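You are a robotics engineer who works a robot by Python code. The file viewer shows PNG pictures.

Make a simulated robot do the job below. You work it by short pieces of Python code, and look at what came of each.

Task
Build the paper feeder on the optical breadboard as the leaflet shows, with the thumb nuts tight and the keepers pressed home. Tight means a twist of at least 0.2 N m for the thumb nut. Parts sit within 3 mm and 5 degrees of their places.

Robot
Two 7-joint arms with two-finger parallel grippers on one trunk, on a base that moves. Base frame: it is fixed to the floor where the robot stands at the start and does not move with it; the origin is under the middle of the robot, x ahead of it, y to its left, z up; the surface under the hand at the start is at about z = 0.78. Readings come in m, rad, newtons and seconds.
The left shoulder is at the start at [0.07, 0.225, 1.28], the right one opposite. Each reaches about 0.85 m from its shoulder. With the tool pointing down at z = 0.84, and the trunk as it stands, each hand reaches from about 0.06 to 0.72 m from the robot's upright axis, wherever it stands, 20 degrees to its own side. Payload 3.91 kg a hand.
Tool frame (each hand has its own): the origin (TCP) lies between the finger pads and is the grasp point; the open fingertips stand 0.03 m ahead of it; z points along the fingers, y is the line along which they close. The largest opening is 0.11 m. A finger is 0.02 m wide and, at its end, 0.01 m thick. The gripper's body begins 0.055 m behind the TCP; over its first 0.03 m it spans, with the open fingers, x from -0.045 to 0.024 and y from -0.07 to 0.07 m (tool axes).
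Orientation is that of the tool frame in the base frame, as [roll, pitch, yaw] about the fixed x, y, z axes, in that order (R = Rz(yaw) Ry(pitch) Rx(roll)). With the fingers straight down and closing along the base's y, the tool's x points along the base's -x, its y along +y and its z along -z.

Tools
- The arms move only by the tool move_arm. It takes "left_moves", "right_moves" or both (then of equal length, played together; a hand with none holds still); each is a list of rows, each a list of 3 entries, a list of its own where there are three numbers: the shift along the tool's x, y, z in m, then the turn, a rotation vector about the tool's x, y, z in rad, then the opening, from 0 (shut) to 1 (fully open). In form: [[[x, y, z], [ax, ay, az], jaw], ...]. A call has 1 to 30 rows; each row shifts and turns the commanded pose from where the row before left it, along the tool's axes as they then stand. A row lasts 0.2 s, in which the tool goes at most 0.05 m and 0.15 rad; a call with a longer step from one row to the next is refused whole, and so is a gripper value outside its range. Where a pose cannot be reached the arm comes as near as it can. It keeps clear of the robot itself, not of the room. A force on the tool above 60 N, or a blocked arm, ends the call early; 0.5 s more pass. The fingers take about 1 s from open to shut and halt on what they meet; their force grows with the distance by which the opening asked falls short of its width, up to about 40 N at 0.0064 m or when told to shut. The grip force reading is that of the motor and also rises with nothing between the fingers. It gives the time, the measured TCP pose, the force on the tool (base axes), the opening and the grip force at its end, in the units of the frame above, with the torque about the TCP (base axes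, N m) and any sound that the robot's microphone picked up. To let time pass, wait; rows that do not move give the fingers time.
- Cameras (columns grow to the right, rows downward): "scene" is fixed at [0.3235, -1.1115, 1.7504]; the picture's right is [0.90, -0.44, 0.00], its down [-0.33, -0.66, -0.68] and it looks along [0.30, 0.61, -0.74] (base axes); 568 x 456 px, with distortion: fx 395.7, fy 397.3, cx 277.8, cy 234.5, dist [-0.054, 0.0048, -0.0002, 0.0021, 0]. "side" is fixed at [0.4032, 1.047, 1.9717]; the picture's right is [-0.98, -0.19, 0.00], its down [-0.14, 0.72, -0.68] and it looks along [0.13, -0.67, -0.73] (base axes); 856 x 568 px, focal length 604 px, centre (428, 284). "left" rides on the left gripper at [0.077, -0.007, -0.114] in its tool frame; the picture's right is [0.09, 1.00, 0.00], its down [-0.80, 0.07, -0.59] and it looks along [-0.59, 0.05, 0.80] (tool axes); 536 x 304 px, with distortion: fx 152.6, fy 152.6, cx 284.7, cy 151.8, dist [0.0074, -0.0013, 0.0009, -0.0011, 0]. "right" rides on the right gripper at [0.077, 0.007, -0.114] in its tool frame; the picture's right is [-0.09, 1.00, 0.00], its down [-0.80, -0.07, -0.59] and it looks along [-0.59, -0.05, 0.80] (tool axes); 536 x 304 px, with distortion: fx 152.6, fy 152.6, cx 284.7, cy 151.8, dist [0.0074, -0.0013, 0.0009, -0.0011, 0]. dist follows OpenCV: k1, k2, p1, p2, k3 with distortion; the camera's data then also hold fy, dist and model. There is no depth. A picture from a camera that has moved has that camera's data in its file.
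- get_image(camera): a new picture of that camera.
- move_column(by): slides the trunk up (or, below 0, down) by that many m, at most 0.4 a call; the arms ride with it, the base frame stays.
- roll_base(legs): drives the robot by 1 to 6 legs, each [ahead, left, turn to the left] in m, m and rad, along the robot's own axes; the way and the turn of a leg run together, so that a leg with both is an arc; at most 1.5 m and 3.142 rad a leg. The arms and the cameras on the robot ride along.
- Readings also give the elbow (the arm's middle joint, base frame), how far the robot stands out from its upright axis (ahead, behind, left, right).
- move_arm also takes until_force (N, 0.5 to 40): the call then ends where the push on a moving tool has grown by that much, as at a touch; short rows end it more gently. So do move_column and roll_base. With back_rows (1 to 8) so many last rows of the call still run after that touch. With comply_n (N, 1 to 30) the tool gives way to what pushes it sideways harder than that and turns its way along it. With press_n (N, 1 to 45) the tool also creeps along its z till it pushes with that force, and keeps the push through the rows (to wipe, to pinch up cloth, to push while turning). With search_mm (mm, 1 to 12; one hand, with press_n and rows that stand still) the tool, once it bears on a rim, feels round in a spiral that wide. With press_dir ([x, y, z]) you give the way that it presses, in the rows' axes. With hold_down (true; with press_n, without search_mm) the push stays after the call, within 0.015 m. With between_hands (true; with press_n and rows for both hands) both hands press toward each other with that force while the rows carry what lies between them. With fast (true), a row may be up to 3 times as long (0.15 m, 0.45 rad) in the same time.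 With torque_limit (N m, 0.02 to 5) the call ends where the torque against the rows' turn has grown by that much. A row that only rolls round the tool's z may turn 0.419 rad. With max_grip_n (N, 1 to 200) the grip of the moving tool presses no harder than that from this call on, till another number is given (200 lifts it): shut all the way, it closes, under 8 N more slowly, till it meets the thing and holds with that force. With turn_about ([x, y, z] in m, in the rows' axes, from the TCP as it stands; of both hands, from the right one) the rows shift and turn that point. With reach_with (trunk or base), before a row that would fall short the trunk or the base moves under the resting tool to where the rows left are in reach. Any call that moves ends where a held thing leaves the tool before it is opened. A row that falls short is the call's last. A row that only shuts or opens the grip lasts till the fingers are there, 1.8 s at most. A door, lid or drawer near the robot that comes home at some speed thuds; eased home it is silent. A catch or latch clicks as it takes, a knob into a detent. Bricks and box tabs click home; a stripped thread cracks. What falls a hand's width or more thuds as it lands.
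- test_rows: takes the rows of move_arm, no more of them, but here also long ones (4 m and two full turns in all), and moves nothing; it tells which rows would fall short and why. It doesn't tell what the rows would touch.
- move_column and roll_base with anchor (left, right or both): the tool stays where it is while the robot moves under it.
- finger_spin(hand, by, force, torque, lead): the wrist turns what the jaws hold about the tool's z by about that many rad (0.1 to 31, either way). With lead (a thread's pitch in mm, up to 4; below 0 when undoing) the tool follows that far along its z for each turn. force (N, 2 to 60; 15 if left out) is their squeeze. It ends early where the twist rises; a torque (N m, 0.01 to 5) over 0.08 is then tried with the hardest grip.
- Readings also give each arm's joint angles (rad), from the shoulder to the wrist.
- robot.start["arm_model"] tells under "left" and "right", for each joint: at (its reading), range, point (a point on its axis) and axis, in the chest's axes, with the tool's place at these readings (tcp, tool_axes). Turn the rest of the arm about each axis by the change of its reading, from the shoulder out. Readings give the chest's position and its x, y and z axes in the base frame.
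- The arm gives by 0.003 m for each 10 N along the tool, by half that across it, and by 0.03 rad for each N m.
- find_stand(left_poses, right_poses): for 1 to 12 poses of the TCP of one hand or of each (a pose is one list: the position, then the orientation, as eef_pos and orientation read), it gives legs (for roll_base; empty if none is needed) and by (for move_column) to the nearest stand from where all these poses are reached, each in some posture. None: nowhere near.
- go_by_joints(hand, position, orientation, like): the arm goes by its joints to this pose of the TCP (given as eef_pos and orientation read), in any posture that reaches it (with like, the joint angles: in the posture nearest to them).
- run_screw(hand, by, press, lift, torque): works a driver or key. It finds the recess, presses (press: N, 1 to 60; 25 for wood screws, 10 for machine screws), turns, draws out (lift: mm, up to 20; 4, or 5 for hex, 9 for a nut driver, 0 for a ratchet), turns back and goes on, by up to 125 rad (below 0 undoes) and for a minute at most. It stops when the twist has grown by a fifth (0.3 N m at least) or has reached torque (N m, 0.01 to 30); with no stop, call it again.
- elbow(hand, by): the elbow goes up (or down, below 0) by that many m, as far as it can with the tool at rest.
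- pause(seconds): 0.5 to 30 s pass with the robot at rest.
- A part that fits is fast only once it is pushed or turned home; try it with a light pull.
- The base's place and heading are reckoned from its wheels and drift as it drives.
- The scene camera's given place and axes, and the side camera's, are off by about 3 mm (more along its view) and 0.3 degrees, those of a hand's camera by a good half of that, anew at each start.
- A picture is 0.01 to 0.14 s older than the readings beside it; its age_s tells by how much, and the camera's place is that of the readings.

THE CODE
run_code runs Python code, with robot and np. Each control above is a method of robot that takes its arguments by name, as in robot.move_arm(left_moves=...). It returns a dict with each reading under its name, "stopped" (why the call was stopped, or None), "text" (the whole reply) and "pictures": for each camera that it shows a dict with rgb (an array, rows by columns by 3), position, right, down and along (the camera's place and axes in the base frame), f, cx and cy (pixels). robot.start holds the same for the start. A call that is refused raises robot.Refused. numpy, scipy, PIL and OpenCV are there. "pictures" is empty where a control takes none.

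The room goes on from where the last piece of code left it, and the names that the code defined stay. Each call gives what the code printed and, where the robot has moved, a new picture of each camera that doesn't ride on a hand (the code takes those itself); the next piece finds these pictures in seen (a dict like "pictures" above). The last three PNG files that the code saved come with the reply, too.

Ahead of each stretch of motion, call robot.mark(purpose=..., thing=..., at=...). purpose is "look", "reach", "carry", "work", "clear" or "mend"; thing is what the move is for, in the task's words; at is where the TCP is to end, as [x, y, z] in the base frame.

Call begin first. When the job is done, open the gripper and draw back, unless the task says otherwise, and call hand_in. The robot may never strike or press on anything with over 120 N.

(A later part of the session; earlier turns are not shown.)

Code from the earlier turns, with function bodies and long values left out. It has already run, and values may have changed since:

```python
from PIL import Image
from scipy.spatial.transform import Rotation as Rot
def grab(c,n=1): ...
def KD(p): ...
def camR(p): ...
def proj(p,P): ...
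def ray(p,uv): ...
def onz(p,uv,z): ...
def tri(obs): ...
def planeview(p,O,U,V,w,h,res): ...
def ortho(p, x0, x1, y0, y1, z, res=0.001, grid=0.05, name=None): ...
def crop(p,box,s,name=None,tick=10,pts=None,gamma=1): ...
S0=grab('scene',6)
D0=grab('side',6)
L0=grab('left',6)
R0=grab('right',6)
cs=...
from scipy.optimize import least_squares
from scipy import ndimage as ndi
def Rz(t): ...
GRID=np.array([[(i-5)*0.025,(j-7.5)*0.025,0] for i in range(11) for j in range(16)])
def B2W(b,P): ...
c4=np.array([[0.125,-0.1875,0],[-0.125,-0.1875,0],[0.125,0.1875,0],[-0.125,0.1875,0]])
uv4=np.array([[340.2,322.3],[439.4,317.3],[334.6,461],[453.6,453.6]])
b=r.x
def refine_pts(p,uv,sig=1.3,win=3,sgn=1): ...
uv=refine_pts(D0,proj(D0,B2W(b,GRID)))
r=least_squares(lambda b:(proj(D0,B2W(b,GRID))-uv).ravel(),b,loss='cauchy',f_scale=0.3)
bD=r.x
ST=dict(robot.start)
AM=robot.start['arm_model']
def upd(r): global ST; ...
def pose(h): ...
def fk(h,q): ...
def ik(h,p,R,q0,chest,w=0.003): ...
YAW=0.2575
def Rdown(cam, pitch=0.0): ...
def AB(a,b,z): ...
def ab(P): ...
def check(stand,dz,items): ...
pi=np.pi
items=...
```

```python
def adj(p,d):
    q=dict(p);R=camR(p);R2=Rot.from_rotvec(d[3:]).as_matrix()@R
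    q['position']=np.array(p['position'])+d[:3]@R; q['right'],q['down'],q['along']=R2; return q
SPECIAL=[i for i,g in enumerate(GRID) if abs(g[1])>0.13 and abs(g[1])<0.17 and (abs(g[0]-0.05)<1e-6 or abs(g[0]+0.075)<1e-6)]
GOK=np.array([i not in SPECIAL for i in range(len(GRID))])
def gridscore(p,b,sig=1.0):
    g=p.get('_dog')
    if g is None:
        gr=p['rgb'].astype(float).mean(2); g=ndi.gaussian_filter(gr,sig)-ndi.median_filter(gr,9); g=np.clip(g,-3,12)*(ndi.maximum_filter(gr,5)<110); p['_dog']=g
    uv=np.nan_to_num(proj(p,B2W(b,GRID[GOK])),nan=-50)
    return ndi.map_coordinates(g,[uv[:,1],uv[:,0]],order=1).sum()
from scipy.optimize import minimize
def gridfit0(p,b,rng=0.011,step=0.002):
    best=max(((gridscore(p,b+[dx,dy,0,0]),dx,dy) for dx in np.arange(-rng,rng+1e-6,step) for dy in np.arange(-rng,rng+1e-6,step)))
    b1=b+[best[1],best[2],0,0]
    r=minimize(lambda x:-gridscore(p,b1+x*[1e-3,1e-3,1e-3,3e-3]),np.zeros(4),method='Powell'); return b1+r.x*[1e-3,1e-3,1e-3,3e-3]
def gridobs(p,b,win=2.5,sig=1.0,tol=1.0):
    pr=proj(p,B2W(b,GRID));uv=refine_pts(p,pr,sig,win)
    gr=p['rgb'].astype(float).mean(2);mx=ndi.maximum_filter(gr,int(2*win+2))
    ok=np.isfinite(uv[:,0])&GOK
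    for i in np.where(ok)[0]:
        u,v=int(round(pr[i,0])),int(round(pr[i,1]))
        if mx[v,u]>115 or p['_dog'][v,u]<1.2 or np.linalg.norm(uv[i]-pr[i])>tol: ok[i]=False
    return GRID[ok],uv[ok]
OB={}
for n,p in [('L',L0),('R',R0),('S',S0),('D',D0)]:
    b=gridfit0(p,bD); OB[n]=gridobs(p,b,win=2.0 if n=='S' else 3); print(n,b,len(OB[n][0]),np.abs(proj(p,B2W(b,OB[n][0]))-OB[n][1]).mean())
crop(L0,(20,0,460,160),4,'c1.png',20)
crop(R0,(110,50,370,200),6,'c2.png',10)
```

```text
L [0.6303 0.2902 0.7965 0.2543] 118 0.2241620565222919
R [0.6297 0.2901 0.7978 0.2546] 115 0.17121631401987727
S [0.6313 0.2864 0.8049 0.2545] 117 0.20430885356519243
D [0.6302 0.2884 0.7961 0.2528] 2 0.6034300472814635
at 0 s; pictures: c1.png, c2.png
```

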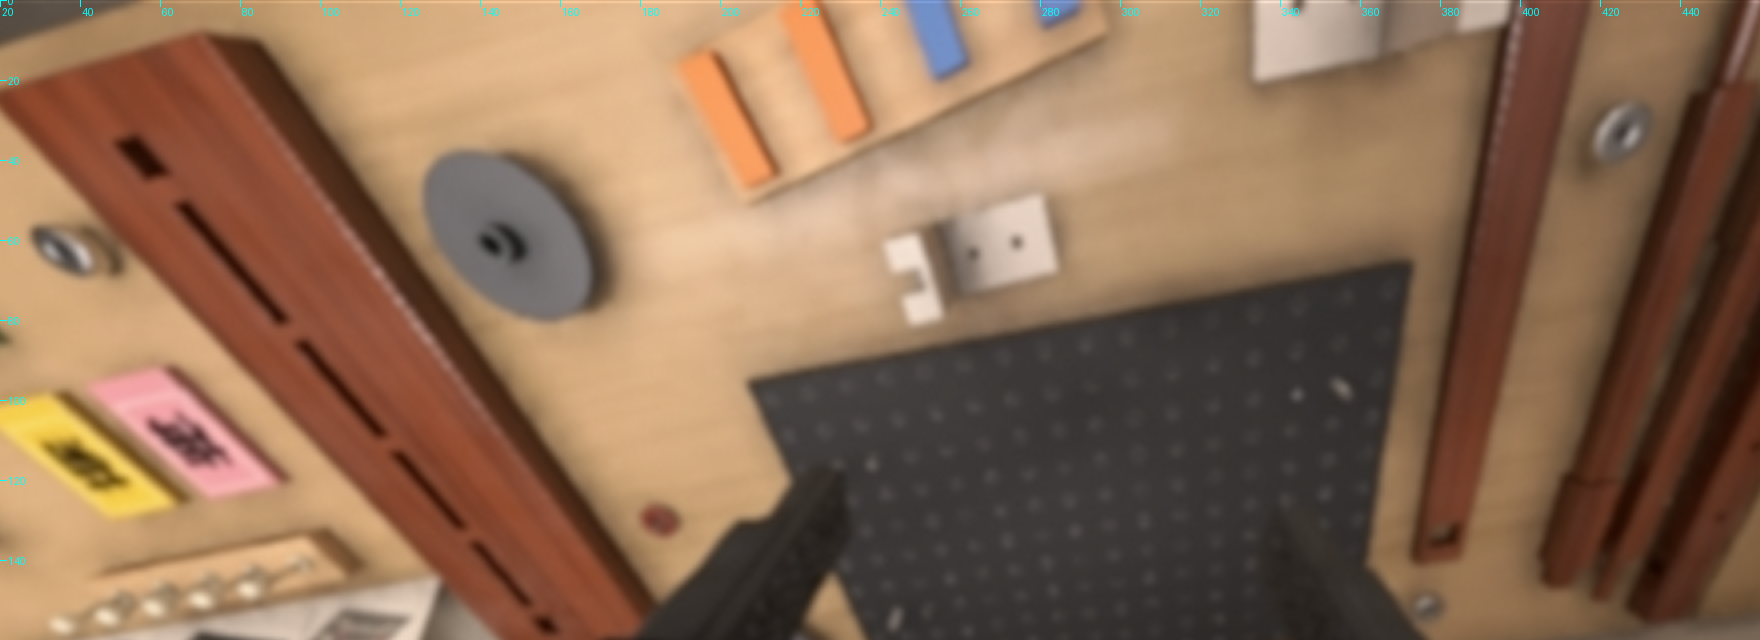

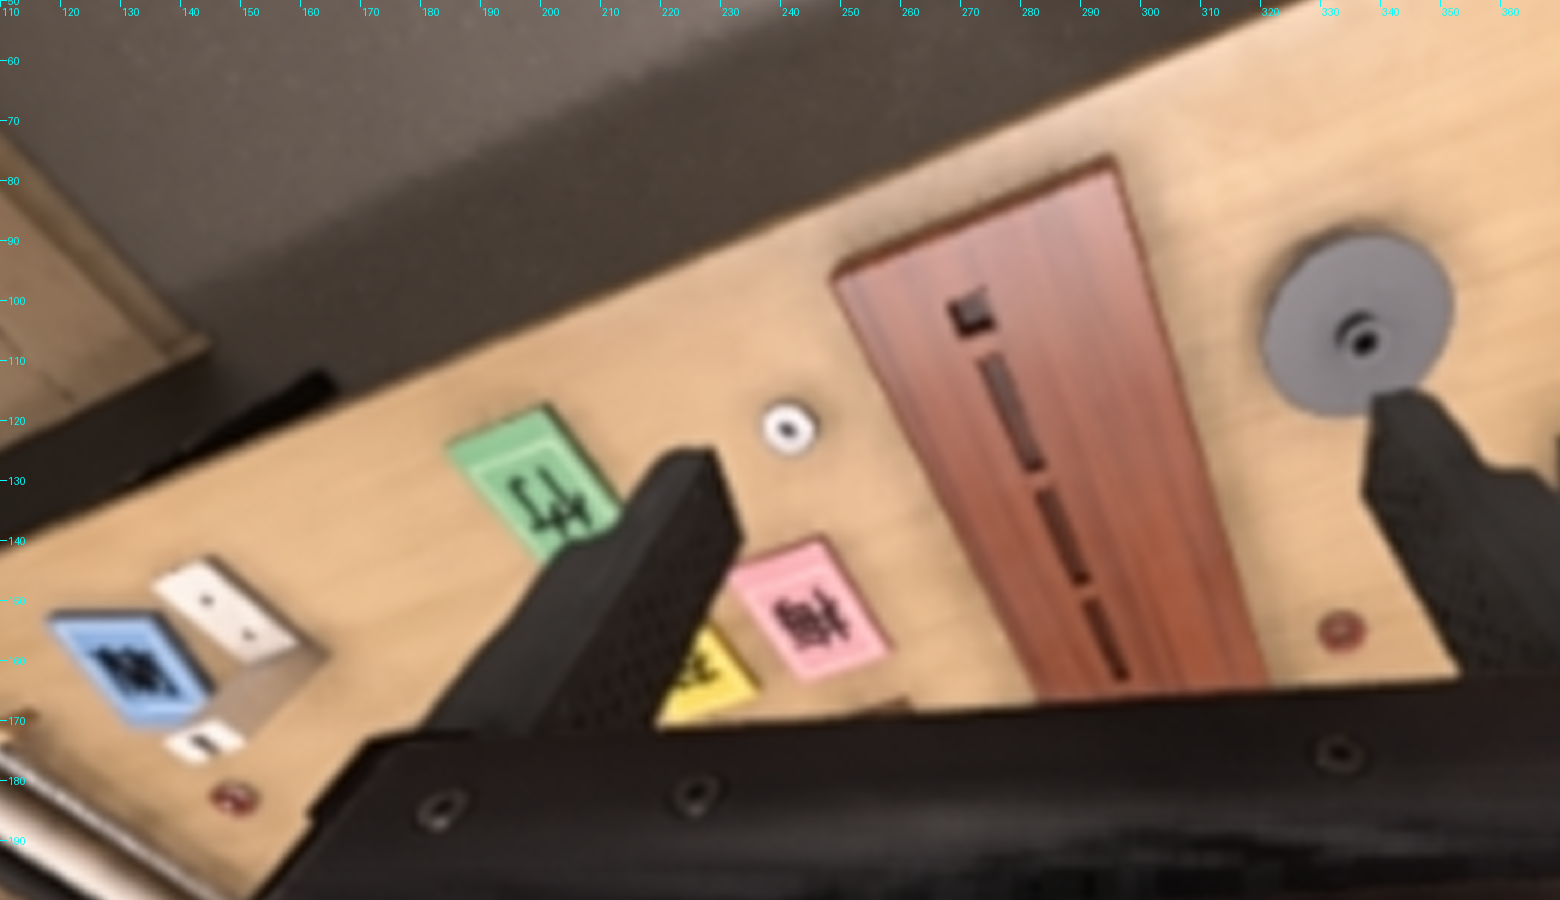

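```python
uvD=refine_pts(D0,proj(D0,B2W(bD,GRID)));ok=GOK&(np.linalg.norm(uvD-proj(D0,B2W(bD,GRID)),axis=1)<0.8);OB['D']=(GRID[ok],uvD[ok])
TIE={'flange2':dict(L=(142.5,60.7),R=(337.3,106.8),S=(184,198.5),D=(475.8,282.3)),
'flange1':dict(S=(251.7,162.3),D=(358,290.2)),
'bearing1':dict(L=(184.8,129.7),R=(333.5,155.2),S=(230.2,187.2),D=(408.3,285.4)),
'nut4':dict(L=(35.5,62.5),R=(241.3,121.3),S=(217.5,250.3)),
'n2h_out':dict(R=(144.5,150),S=(285.6,326.3),D=(469.2,157)),'n2h_in':dict(R=(151.5,155.8),S=(292.1,320.6),D=(461.7,158)),
'bearing2':dict(R=(149.2,182.9),S=(350.4,330.5),D=(429,139.2)),
'n1h_out':dict(L=(274.1,60.4),R=(448.7,84.2),D=(469.6,373.4)),'n1h_in':dict(L=(263.1,63.4),D=(467.8,364.6)),
'nut1':dict(L=(376.8,151),R=(524,149.3),S=(188.3,110),D=(335.2,492.9)),'nut2':dict(L=(425.7,32.6),D=(485.3,502.6)),
'rolltop':dict(S=(277.1,141.9),D=(344.5,217.3))}
for k,(a,b_) in cs.items(): TIE[k]=dict(S=a,D=b_)
C0=dict(L=L0,R=R0,S=S0,D=D0);names=list(TIE)
X0=np.array([tri([(C0[c],uv) for c,uv in TIE[n].items()])[0] for n in names])
def unpack(x): return x[:4],{c:adj(C0[c],x[4+6*i:10+6*i]) for i,c in enumerate('LRSD')},x[28:].reshape(-1,3)
def res(x):
    b,C,X=unpack(x);o=[]
    for c in 'LRSD': o.append((proj(C[c],B2W(b,OB[c][0]))-OB[c][1]).ravel()/0.5)
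    for n,P in zip(names,X):
        for c,uv in TIE[n].items(): o.append((proj(C[c],P)-uv)/0.3)
    for i,c in enumerate('LRSD'):
        s=0.55 if c in 'LR' else 1.3
        o.append(x[4+6*i:10+6*i]/(s*np.array([.002,.002,.003,.0035,.0035,.0035])))
    return np.concatenate(o)
r=least_squares(res,np.r_[0.63,0.29,0.797,0.2545,np.zeros(24),X0.ravel()],loss='soft_l1',x_scale=1e-3)
BP,CC,X=unpack(r.x);print('board',BP);print(r.x[4:28].reshape(4,6))
W0=dict(zip(names,X))
for n in names: print(n,W0[n],[np.round(proj(CC[c],W0[n])-uv,1).tolist() for c,uv in TIE[n].items()])
dS=r.x[16:22];dD=r.x[22:28];Sc,Dc,Lc,Rc=CC['S'],CC['D'],CC['L'],CC['R']
for n,obs in [('n1 top a',[(Lc,(240.7,60)),(Rc,(442.7,93.3))]),('n1 top b',[(Lc,(247,81.5)),(Rc,(440.5,109.7))]),('n1 top c',[(Lc,(255.7,79.3)),(Rc,(450.3,106.7)),(Dc,(459.7,345))]),('n1 top d',[(Lc,(249.7,57.7)),(Rc,(453,90)),(Dc,(475.8,343.5))]),
 ('n1 foot',[(Lc,(284.7,68)),(Dc,(462.7,381.5))]),('n1 foot',[(Lc,(280.5,48.3)),(Dc,(478.7,379.8)),(Rc,(459.7,73))]),
 ('stud',[(Rc,(533,104.7)),(Dc,(429.3,439))]),('stud',[(Rc,(508.3,145)),(Dc,(369.7,442.8))]),('stud',[(Sc,(228,151.3)),(Dc,(369.8,323))]),
 ('w2 top',[(Sc,(305.5,277.7)),(Dc,(436.7,148))]),('w2 top',[(Sc,(317.8,268)),(Dc,(421.7,148.5))]),('w2 top',[(Sc,(301,273.5)),(Dc,(437,151))]),('w2 top',[(Sc,(313.2,264.7)),(Dc,(421.5,151.5))])]:
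    print(n,*tri(obs))
```

```text
board [0.6326 0.2902 0.7974 0.255 ]
[[ 0.     -0.0003 -0.0007  0.0074  0.0002  0.    ]
 [ 0.0005  0.0004  0.0014  0.0047  0.0007  0.0006]
 [-0.0001  0.0026 -0.0016  0.0007 -0.001   0.0007]
 [ 0.0005 -0.0013 -0.0017  0.0009 -0.001  -0.0009]]
flange2 [ 0.483  -0.0439  0.8154] [[0.0, 0.0], [-0.0, 0.1], [-0.1, 0.0], [0.2, 0.0]]
flange1 [0.7804 0.0408 0.8145] [[-0.0, 0.0], [-0.0, -0.0]]
bearing1 [ 0.6616 -0.0271  0.7848] [[-0.0, 0.2], [0.1, 0.2], [-0.1, 0.3], [0.2, 0.1]]
nut4 [ 0.5116 -0.2997  0.791 ] [[0.0, -0.2], [0.0, 0.2], [0.1, -0.0]]
n2h_out [ 0.5839 -0.6344  0.788 ] [[-0.0, 0.0], [0.1, -0.0], [0.1, 0.1]]
n2h_in [ 0.6081 -0.6264  0.7874] [[0.1, -0.1], [0.1, -0.0], [0.1, -0.2]]
bearing2 [ 0.7377 -0.7215  0.7823] [[0.0, -0.0], [-0.0, 0.0], [-0.0, -0.1]]
n1h_out [0.46   0.2268 0.7894] [[-0.2, -0.1], [0.1, 0.1], [-0.1, 0.1]]
n1h_in [0.4679 0.203  0.7906] [[0.0, -0.1], [-0.1, -0.0]]
nut1 [0.6847 0.5674 0.7916] [[-0.3, 0.9], [0.0, 0.6], [-0.2, 0.2], [0.3, 0.3]]
nut2 [0.3847 0.5305 0.7931] [[-0.0, 0.0], [0.1, 0.0]]
rolltop [ 0.8344 -0.0715  0.9595] [[-0.1, 0.1], [-0.1, -0.0]]
TL [ 0.8721 -0.1694  1.0439] [[-0.1, 0.1], [-0.1, -0.1]]
TR [ 0.9886 -0.5752  1.0437] [[0.1, -0.0], [0.1, 0.1]]
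BL [ 0.7273 -0.2118  0.7849] [[0.2, -0.1], [0.1, 0.1]]
BR [ 0.8434 -0.6168  0.7831] [[-0.3, 0.2], [-0.6, -0.2]]
n1 top a [0.4592 0.1669 0.8477] [array([-0. ,  0.2]), array([ 0.1, -0.1])]
n1 top b [0.4954 0.1773 0.8513] [array([-0.,  0.]), array([ 0., -0.])]
n1 top c [0.4901 0.1951 0.8514] [array([0.1, 0.3]), array([-0.1,  0. ]), array([0.2, 0. ])]
n1 top d [0.4539 0.1835 0.8496] [array([-0.5,  0.3]), array([0.2, 0.1]), array([0.2, 0.4])]
n1 foot [0.4727 0.2522 0.79  ] [array([ 0. , -0.2]), array([-0.1, -0. ])]
n1 foot [0.4366 0.2397 0.7884] [array([-0.1, -0.1]), array([-0.1,  0.1]), array([ 0.1, -0. ])]
stud [0.518  0.4272 0.8179] [array([-0.1,  0.2]), array([0.2, 0.1])]
stud [0.6393 0.4594 0.8178] [array([-0.1,  0.1]), array([0.2, 0.1])]
stud [0.7222 0.1441 0.8179] [array([-0.1,  0.1]), array([-0.2, -0.1])]
w2 top [ 0.6821 -0.5605  0.8608] [array([-0.,  0.]), array([-0., -0.])]
w2 top [ 0.7286 -0.5472  0.8622] [array([-0.2,  0.1]), array([-0.2, -0.1])]
w2 top [ 0.6777 -0.5428  0.8619] [array([ 0., -0.]), array([0., 0.])]
w2 top [ 0.7246 -0.5306  0.8618] [array([ 0.3, -0.2]), array([0.3, 0.1])]
at 0 s; pictures: none, as the robot has not moved
```

```python
from scipy.spatial.transform import Slerp
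YAW=0.255
JAW={'left':1.0,'right':1.0}
def smooth(s): return s*s*(3-2*s)
def path(h,wps,vmax=0.042,wmax=0.13,n=None,start=None,blend=0.04,ease=True):
    """wps: list of (pos,R,jaw) ; None keeps the last. Returns poses sampled on a rounded path."""
    p0,R0_=start if start is not None else pose(h)
    P=[p0];RR=[R0_];J=[JAW[h]]
    for w in wps:
        P.append(P[-1] if w[0] is None else np.array(w[0],float));RR.append(RR[-1] if w[1] is None else w[1]);J.append(J[-1] if len(w)<3 or w[2] is None else w[2])
    cost=[max(np.linalg.norm(P[i+1]-P[i])/vmax,Rot.from_matrix(RR[i].T@RR[i+1]).magnitude()/wmax,1e-3) for i in range(len(P)-1)]
    T=np.r_[0,np.cumsum(cost)];tot=T[-1]
    sl=Slerp(T,Rot.from_matrix(np.array(RR)));Pa=np.array(P)
    def lin(t): return np.array([np.interp(t,T,Pa[:,k]) for k in range(3)])
    def at(t):
        p=lin(t)
        for i in range(1,len(P)-1):
            d=min(blend/vmax,cost[i-1]*0.5,cost[i]*0.5)
            if abs(t-T[i])<d:
                s=(t-T[i]+d)/(2*d);p=(1-s)**2*lin(T[i]-d)+2*s*(1-s)*P[i]+s*s*lin(T[i]+d)
        return p,sl(min(max(t,0),tot)).as_matrix(),float(np.interp(t,T,J))
    if n is None: n=max(1,int(np.ceil(tot+(1.0 if ease and tot>1 else 0))))
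    w=np.ones(n)
    if ease and n>2: w[0]=w[-1]=0.5
    ts=np.cumsum(w)/w.sum()*tot
    return [at(t) for t in ts]
def torows(h,poses,start=None):
    p,R=start if start is not None else pose(h);rows=[]
    for q,Q,j in poses:
        rows.append([[round(float(v),6) for v in R.T@(q-p)],[round(float(v),6) for v in Rot.from_matrix(R.T@Q).as_rotvec()],round(float(min(max(j,0),1)),4)]);p,R=q,Q
    return rows
def show(r,hs=('left','right')):
    for h in hs:
        p,R=pose(h)
        print(h,'p',p,'B',W2B(p),'cam',round(float(np.degrees(np.arctan2(R[1,0],R[0,0])-BP[3])+180)%360-180,1),'zax',R[:,2],'F',ST[h+'_wrist_force'],'M',ST[h+'_moment'],'w',ST[h+'_grip_width'],'g',ST[h+'_gripper_force'],'q',np.round(ST[h+'_joint angles'],2))
    ex=[l for l in r['text'].split('\n') if not any(l.startswith(k) for k in ['left_','right_','clock','trunk travel','robot x','stands out','chest '])]
    print('t',ST['clock'],'stopped:',r['stopped'],'|',' '.join(ex))
def W2B(P): return (np.asarray(P,float)-BP[:3])@Rz(BP[3])
def Bw(u,v,z): return B2W(BP,[u,v,z])
def RB(camdeg,pitchdeg=0): return Rdown(BP[3]+np.radians(camdeg),np.radians(pitchdeg))
def plan(left=None,right=None,**kw):
    ws={h:w for h,w in (('left',left),('right',right)) if w is not None}
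    n=kw.pop('n',None) or max(len(path(h,w,**kw)) for h,w in ws.items())
    return {h+'_moves':torows(h,path(h,w,n=n,**kw)) for h,w in ws.items()}
def test(pl):
    n=len(next(iter(pl.values())));print(n,'rows')
    r=robot.test_rows(**{k:v[:30] for k,v in pl.items()});print(r['text'][:700]);return r
def run(pl,quiet=False,**kw):
    n=len(next(iter(pl.values())));k=int(np.ceil(n/30));m=int(np.ceil(n/k))
    for i in range(0,n,m):
        r=upd(robot.move_arm(**{key:v[i:i+m] for key,v in pl.items()},**kw))
        for key,v in pl.items(): JAW[key[:-6]]=v[i:i+m][-1][2]
        if r['stopped']: break
    if not quiet: show(r,[key[:-6] for key in pl])
    return r
def mark(purpose,thing,at): robot.mark(purpose=purpose,thing=thing,at=[round(float(v),4) for v in at])
BP0=BP.copy()
MAPB={n:W2B(v) for n,v in W0.items()}
for n in MAPB: print(n,MAPB[n])
mark('reach','optical breadboard',AB(0.65,-0.25,1.07))
r=upd(robot.roll_base(legs=[[0.247,-0.047,0.262]]));show(r);print(ST['robot x, y, heading'],ST['chest position'])
```

```text
flange2 [-0.2291 -0.2855  0.018 ]
flange1 [ 0.0801 -0.2786  0.0171]
bearing1 [-0.0521 -0.3143 -0.0126]
nut4 [-0.2659 -0.5402 -0.0064]
n2h_out [-0.2804 -0.8824 -0.0095]
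n2h_in [-0.2549 -0.8807 -0.01  ]
bearing2 [-0.1536 -1.0054 -0.0152]
n1h_out [-0.183  -0.0177 -0.008 ]
n1h_in [-0.1814 -0.0428 -0.0068]
nut1 [ 0.1204  0.2552 -0.0058]
nut2 [-0.1793  0.2951 -0.0043]
rolltop [ 0.104  -0.4008  0.1621]
TL [ 0.1158 -0.5051  0.2465]
TR [ 0.1261 -0.9272  0.2463]
BL [-0.035  -0.5096 -0.0125]
BR [-0.0248 -0.9308 -0.0143]
left p [0.6658 0.3541 1.071 ] B [0.0482 0.0535 0.2736] cam 179.9 zax [-0.0028 -0.0013 -1.    ] F [0.6, -0.2, -0.3] M [0.01, 0.01, -0.01] w 0.11 g 0.0 q [ 1.99  0.85 -1.95  1.74 -1.47  0.26  2.43]
right p [ 0.6901 -0.0769  1.0719] B [-0.037  -0.3697  0.2745] cam 179.9 zax [-0.0037 -0.0016 -1.    ] F [0.2, 0.4, 0.3] M [0.01, 0.02, 0.02] w 0.1099 g 0.0 q [ 1.97  0.8  -1.83  2.1  -1.46  0.25  2.85]
t 2.1 stopped: None | 
[0.2495, -0.018, 0.251] [0.258, -0.0153, 1.2786]
at 2 s; pictures: scene, side
```

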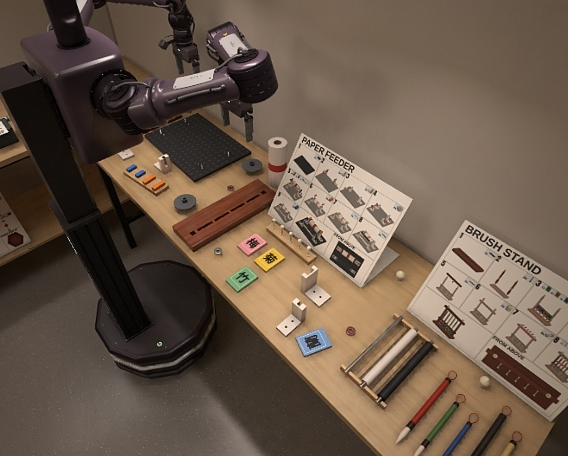

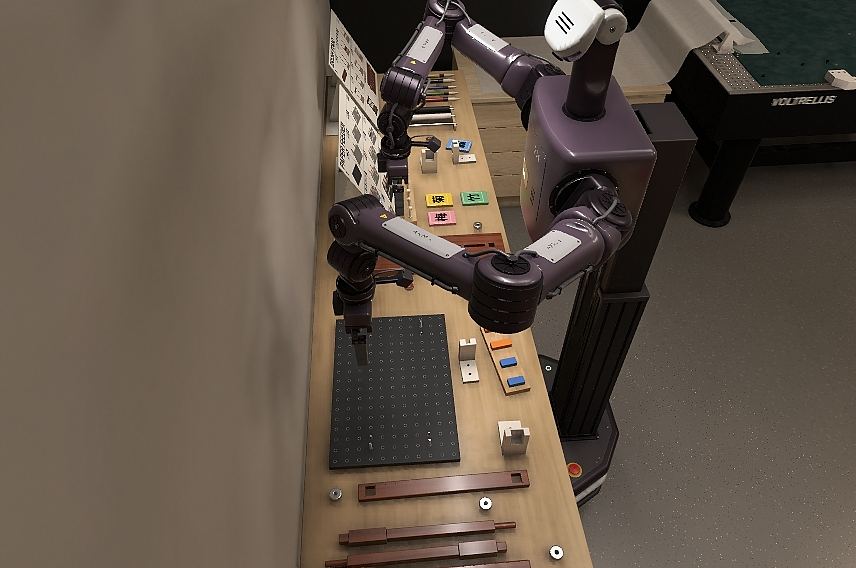

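```python
L1=grab('left',4);R1=grab('right',4)
for n,p in [('L',L1),('R',R1)]:
    b=gridfit0(p,BP); o=gridobs(p,b,win=3); print(n,b,len(o[0]))
Image.fromarray(np.vstack([L1['rgb'][:200],R1['rgb'][:200]])).resize((1608,1200),Image.LANCZOS).save('c1.png')
LB={k:MAPB[k] for k in cs}
Ub=(LB['TR']-LB['TL']);Ub/=np.linalg.norm(Ub);Vb=LB['BL']-LB['TL'];Vb/=np.linalg.norm(Vb);Nb=np.cross(Vb,Ub)
def lookpose(u,v,d,pitch):
    R=RB(181.2,pitch);cam=B2W(BP,LB['TL']+u*Ub+v*Vb+d*Nb)
    p=cam-R@np.array([0.077,0.007,-0.114]);print('tip clearance',(W2B(p+0.03*R[:,2])-LB['TL'])@Nb,'B',W2B(p));return p,R
p,R=lookpose(0.12,0.155,0.182,52)
pl=plan(right=[(Bw(-0.03,-0.52,0.25),RB(180.6,30)),(p,R)]);test(pl)
```

```text
L [0.6351 0.2859 0.7938 0.2463] 61
R [0.6349 0.2853 0.7973 0.2465] 112
tip clearance 0.028921228259285264 B [ 0.0209 -0.6354  0.1946]
9 rows
every row is in reach
at 2 s; pictures: scene, side, c1.png
```

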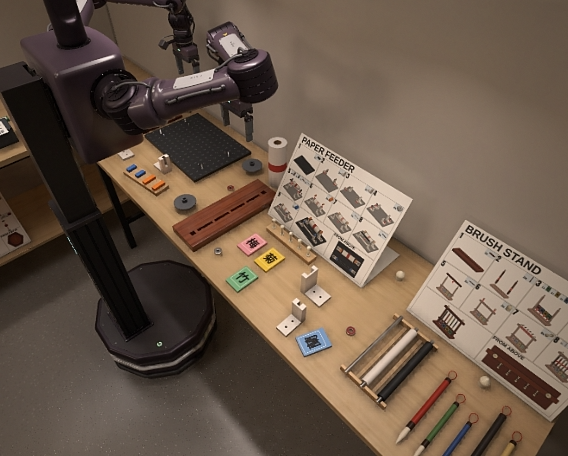

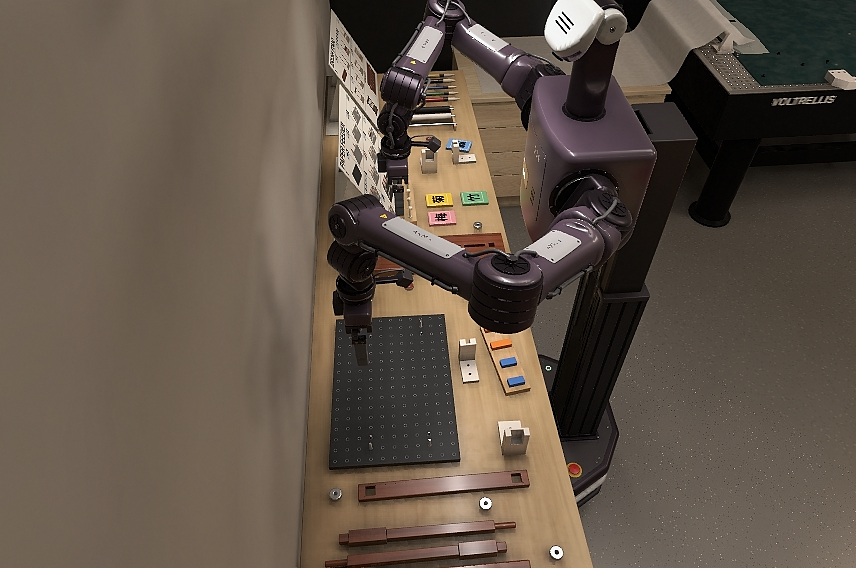

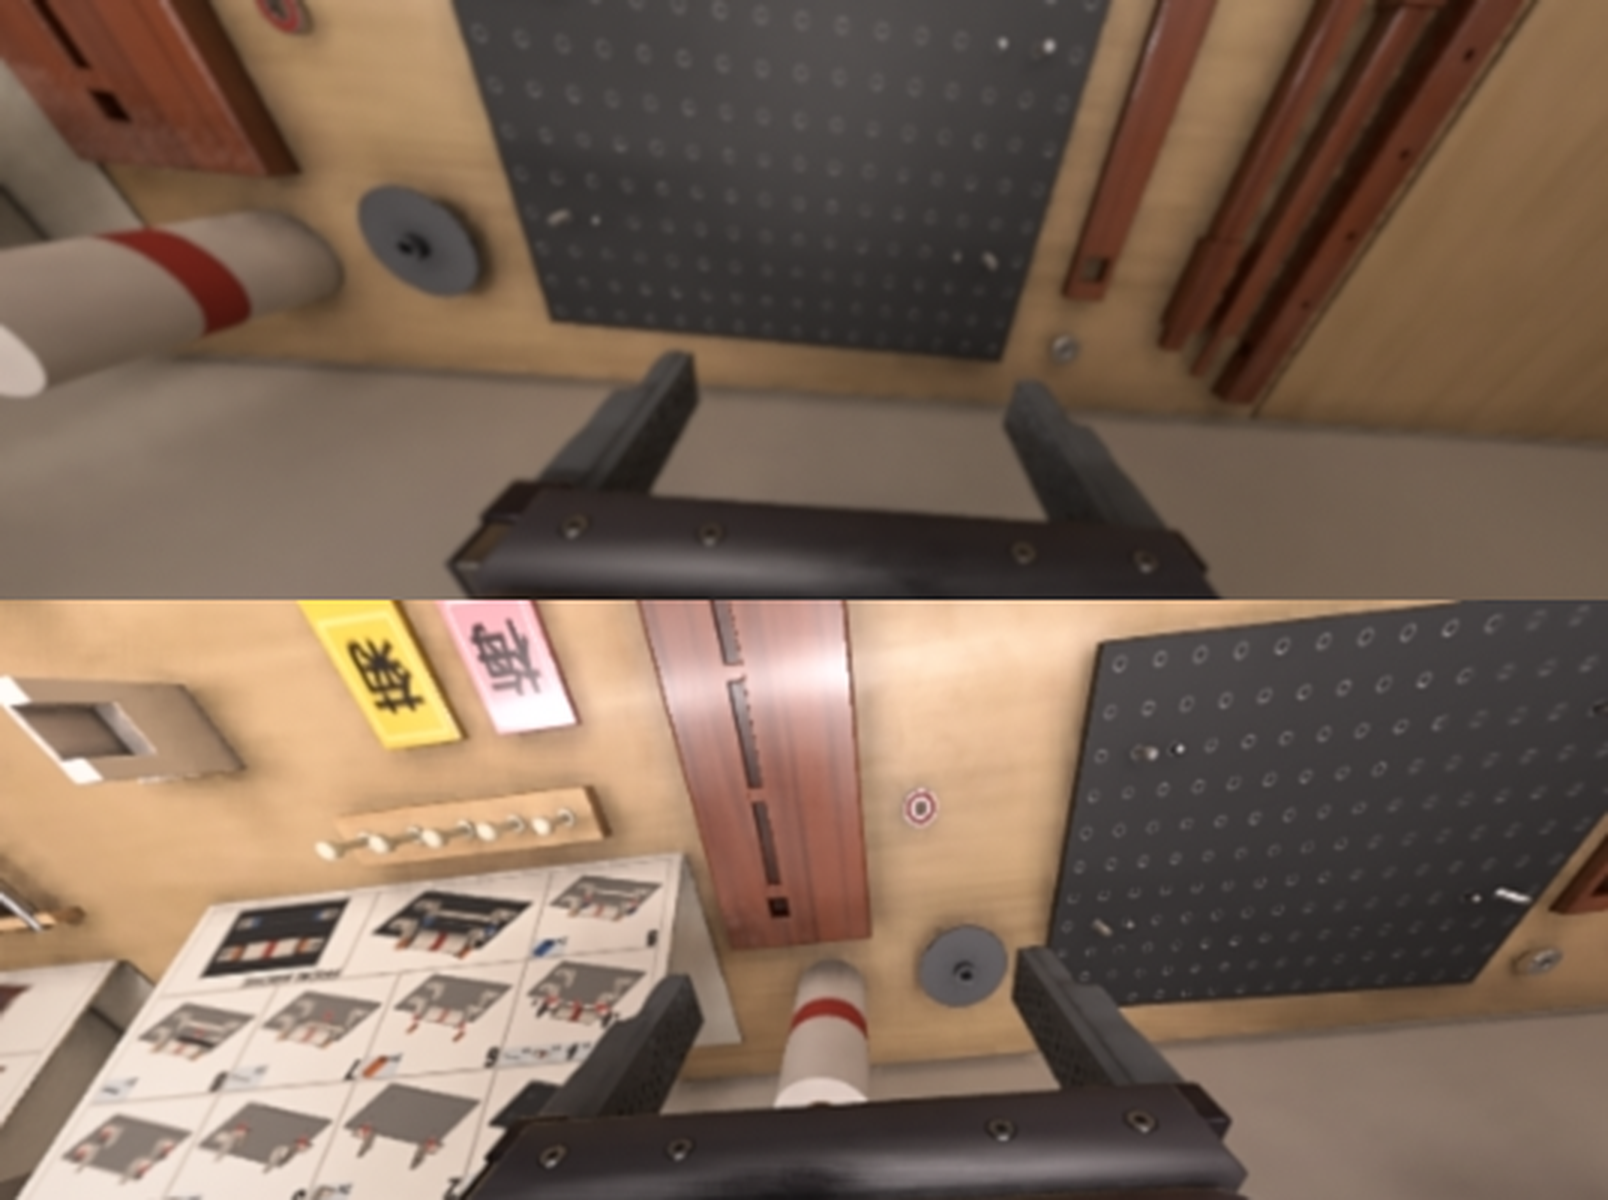

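```python
BP=np.array([0.6365,0.2858,0.7974,0.2467])
p,R=lookpose(0.11,0.158,0.180,52)
pl=plan(right=[(Bw(-0.03,-0.52,0.25),RB(180.6,30)),(p,R)])
mark('look','leaflet',p)
run(pl)
R2=grab('right',8)
def leaf(p,u0,v0,w,h,res,name):
    O=B2W(BP,LB['TL']+u0*Ub+v0*Vb);Image.fromarray(planeview(p,O,Rz(BP[3])@Ub,Rz(BP[3])@Vb,w,h,res)).save(name)
leaf(R2,0,0,0.42,0.3,0.00028,'c1.png')
leaf(R2,0,0.11,0.22,0.11,0.00014,'c2.png')
```

```text
tip clearance 0.026921248691182304 B [ 0.0209 -0.6254  0.191 ]
right p [ 0.8074 -0.3185  0.9889] B [ 0.0182 -0.6277  0.1915] cam -178.5 zax [ 0.7601  0.2067 -0.6161] F [-0.7, -0.6, 1.1] M [-0.02, 0.01, -0.01] w 0.1099 g 0.1 q [ 1.75  1.9  -2.19  2.12 -0.26 -0.31  1.45]
t 4.4 stopped: None | right joints allow a turn about the tool's z of: [1.92, -4.538]
at 4 s; pictures: scene, side, c1.png, c2.png
```

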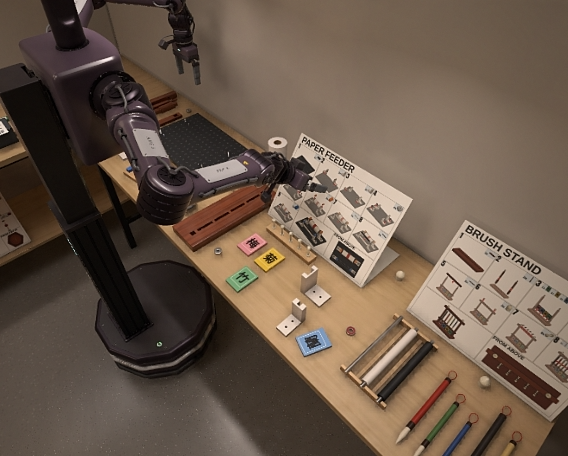

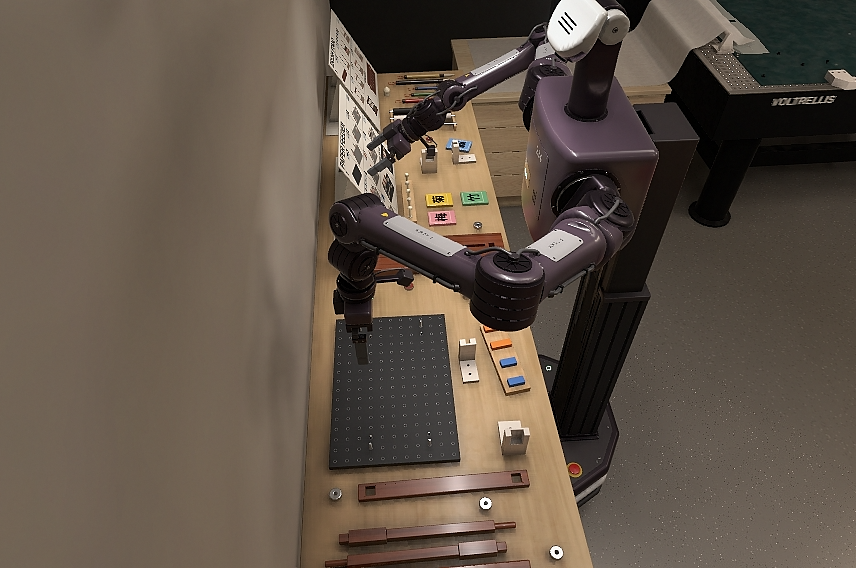

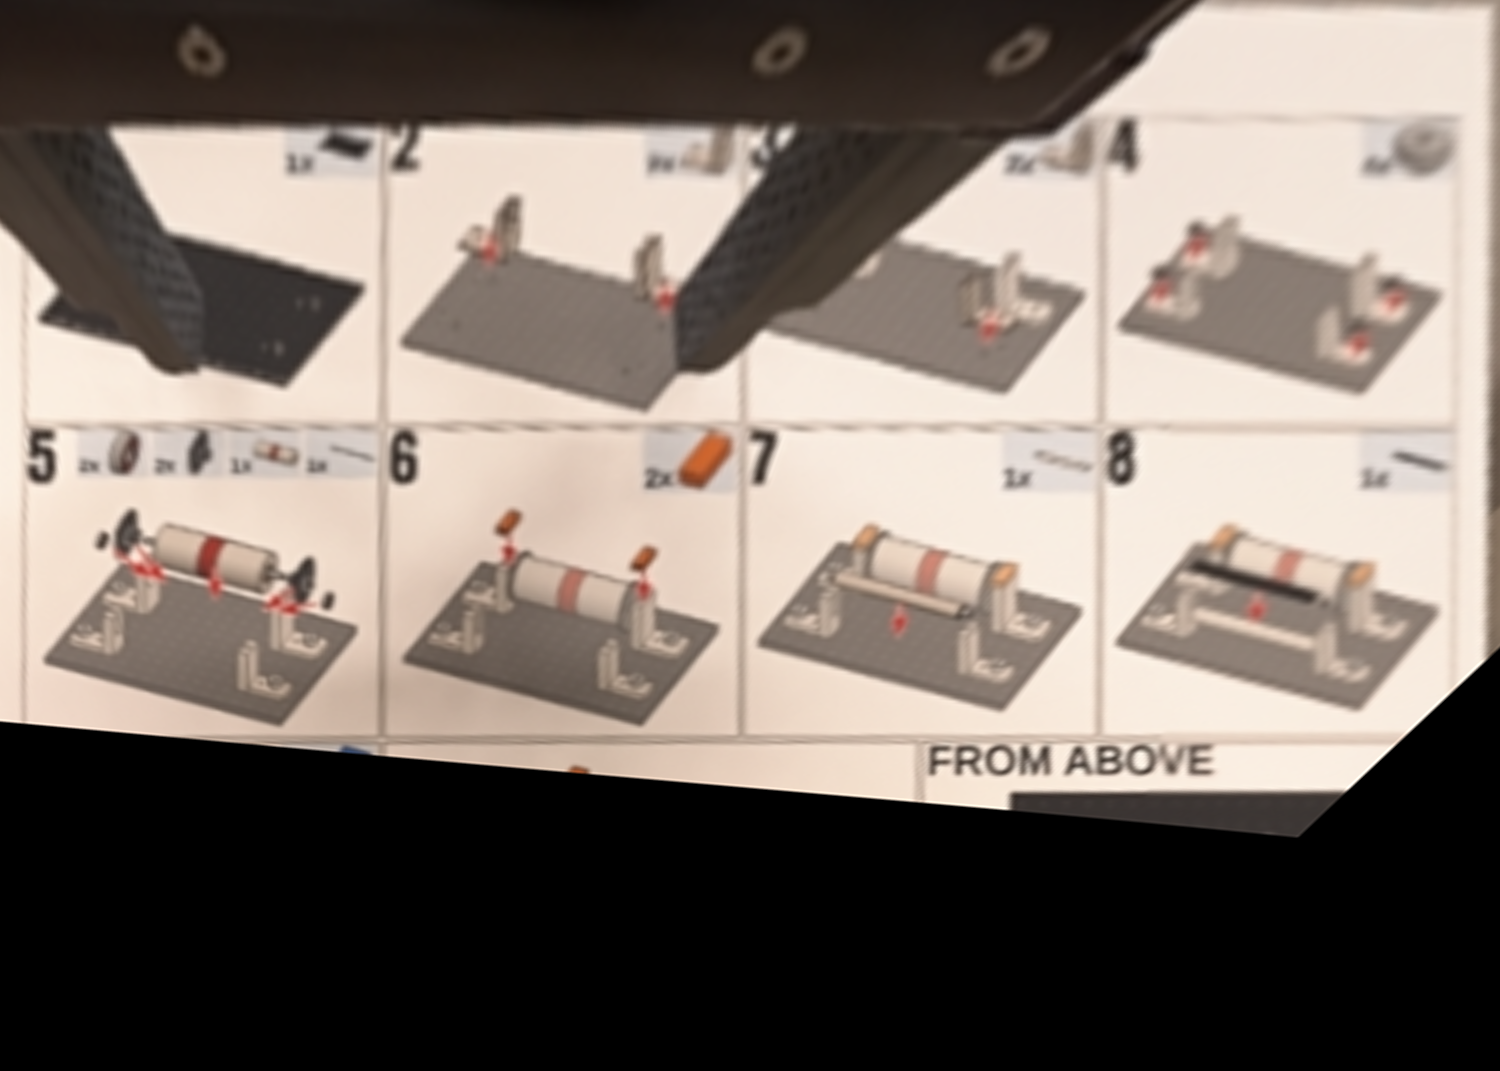

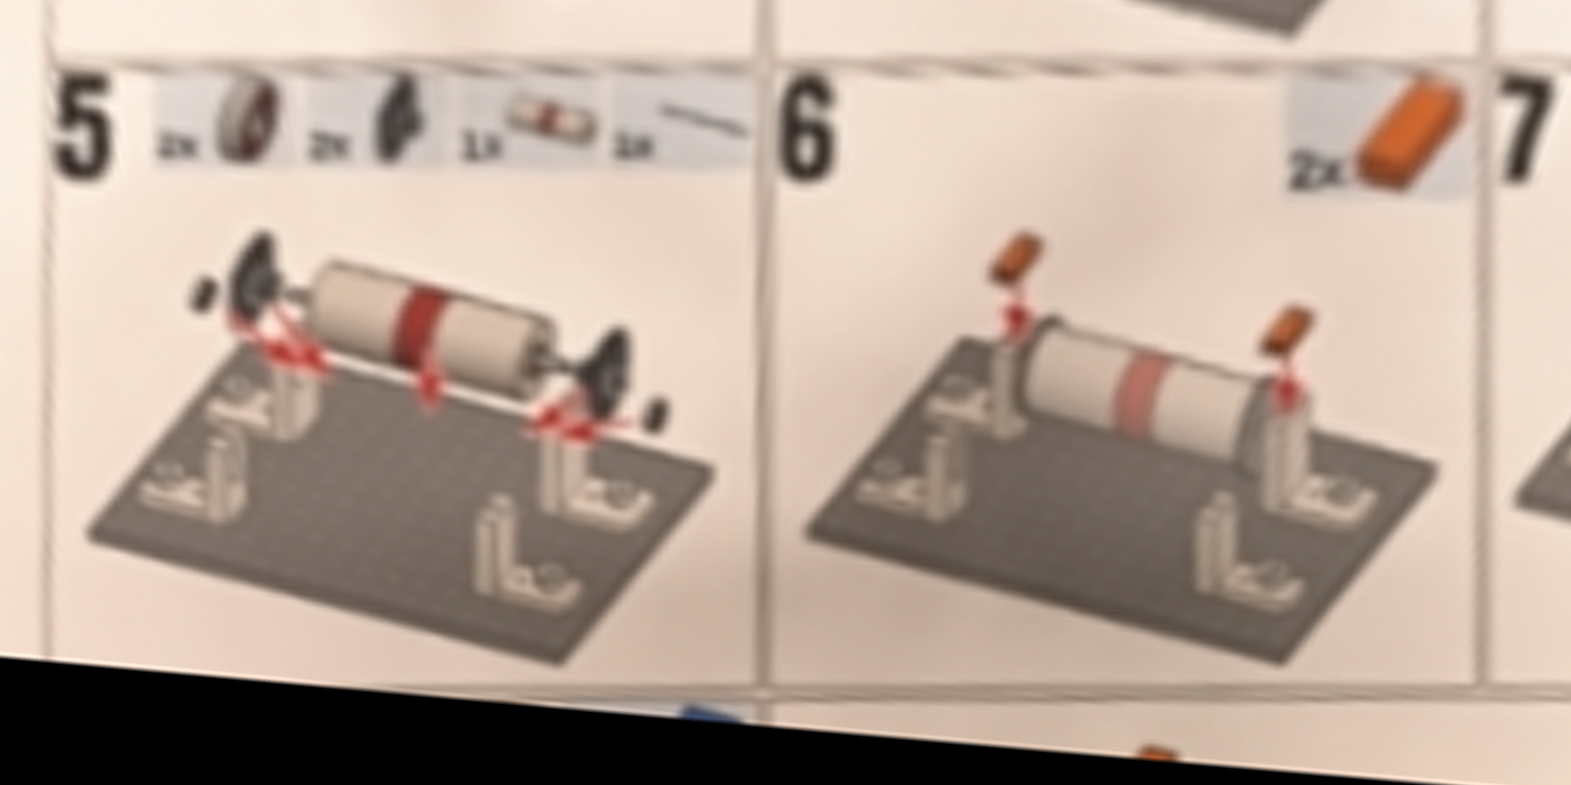

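```python
p,R=lookpose(0.26,0.225,0.187,42)
pl=plan(right=[(p,R)]);test(pl)
mark('look','leaflet',p)
run(pl)
R3=grab('right',8)
leaf(R3,0.0,0.11,0.42,0.19,0.00026,'c1.png')
leaf(R3,0.1,0.2,0.32,0.1,0.00018,'c2.png')
```

```text
tip clearance 0.026386348175667707 B [-0.019  -0.7766  0.1128]
6 rows
every row is in reach
right p [ 0.8099 -0.4709  0.91  ] B [-0.0166 -0.7761  0.1126] cam -179.1 zax [ 0.6496  0.1752 -0.7398] F [-0.5, 0.5, 0.8] M [0.02, 0.03, -0.02] w 0.1099 g 0.0 q [ 1.62  1.81 -2.2   1.64 -0.26  0.09  1.4 ]
t 6.8 stopped: None | right joints allow a turn about the tool's z of: [2.269, -4.538]
at 7 s; pictures: scene, side, c1.png, c2.png
```

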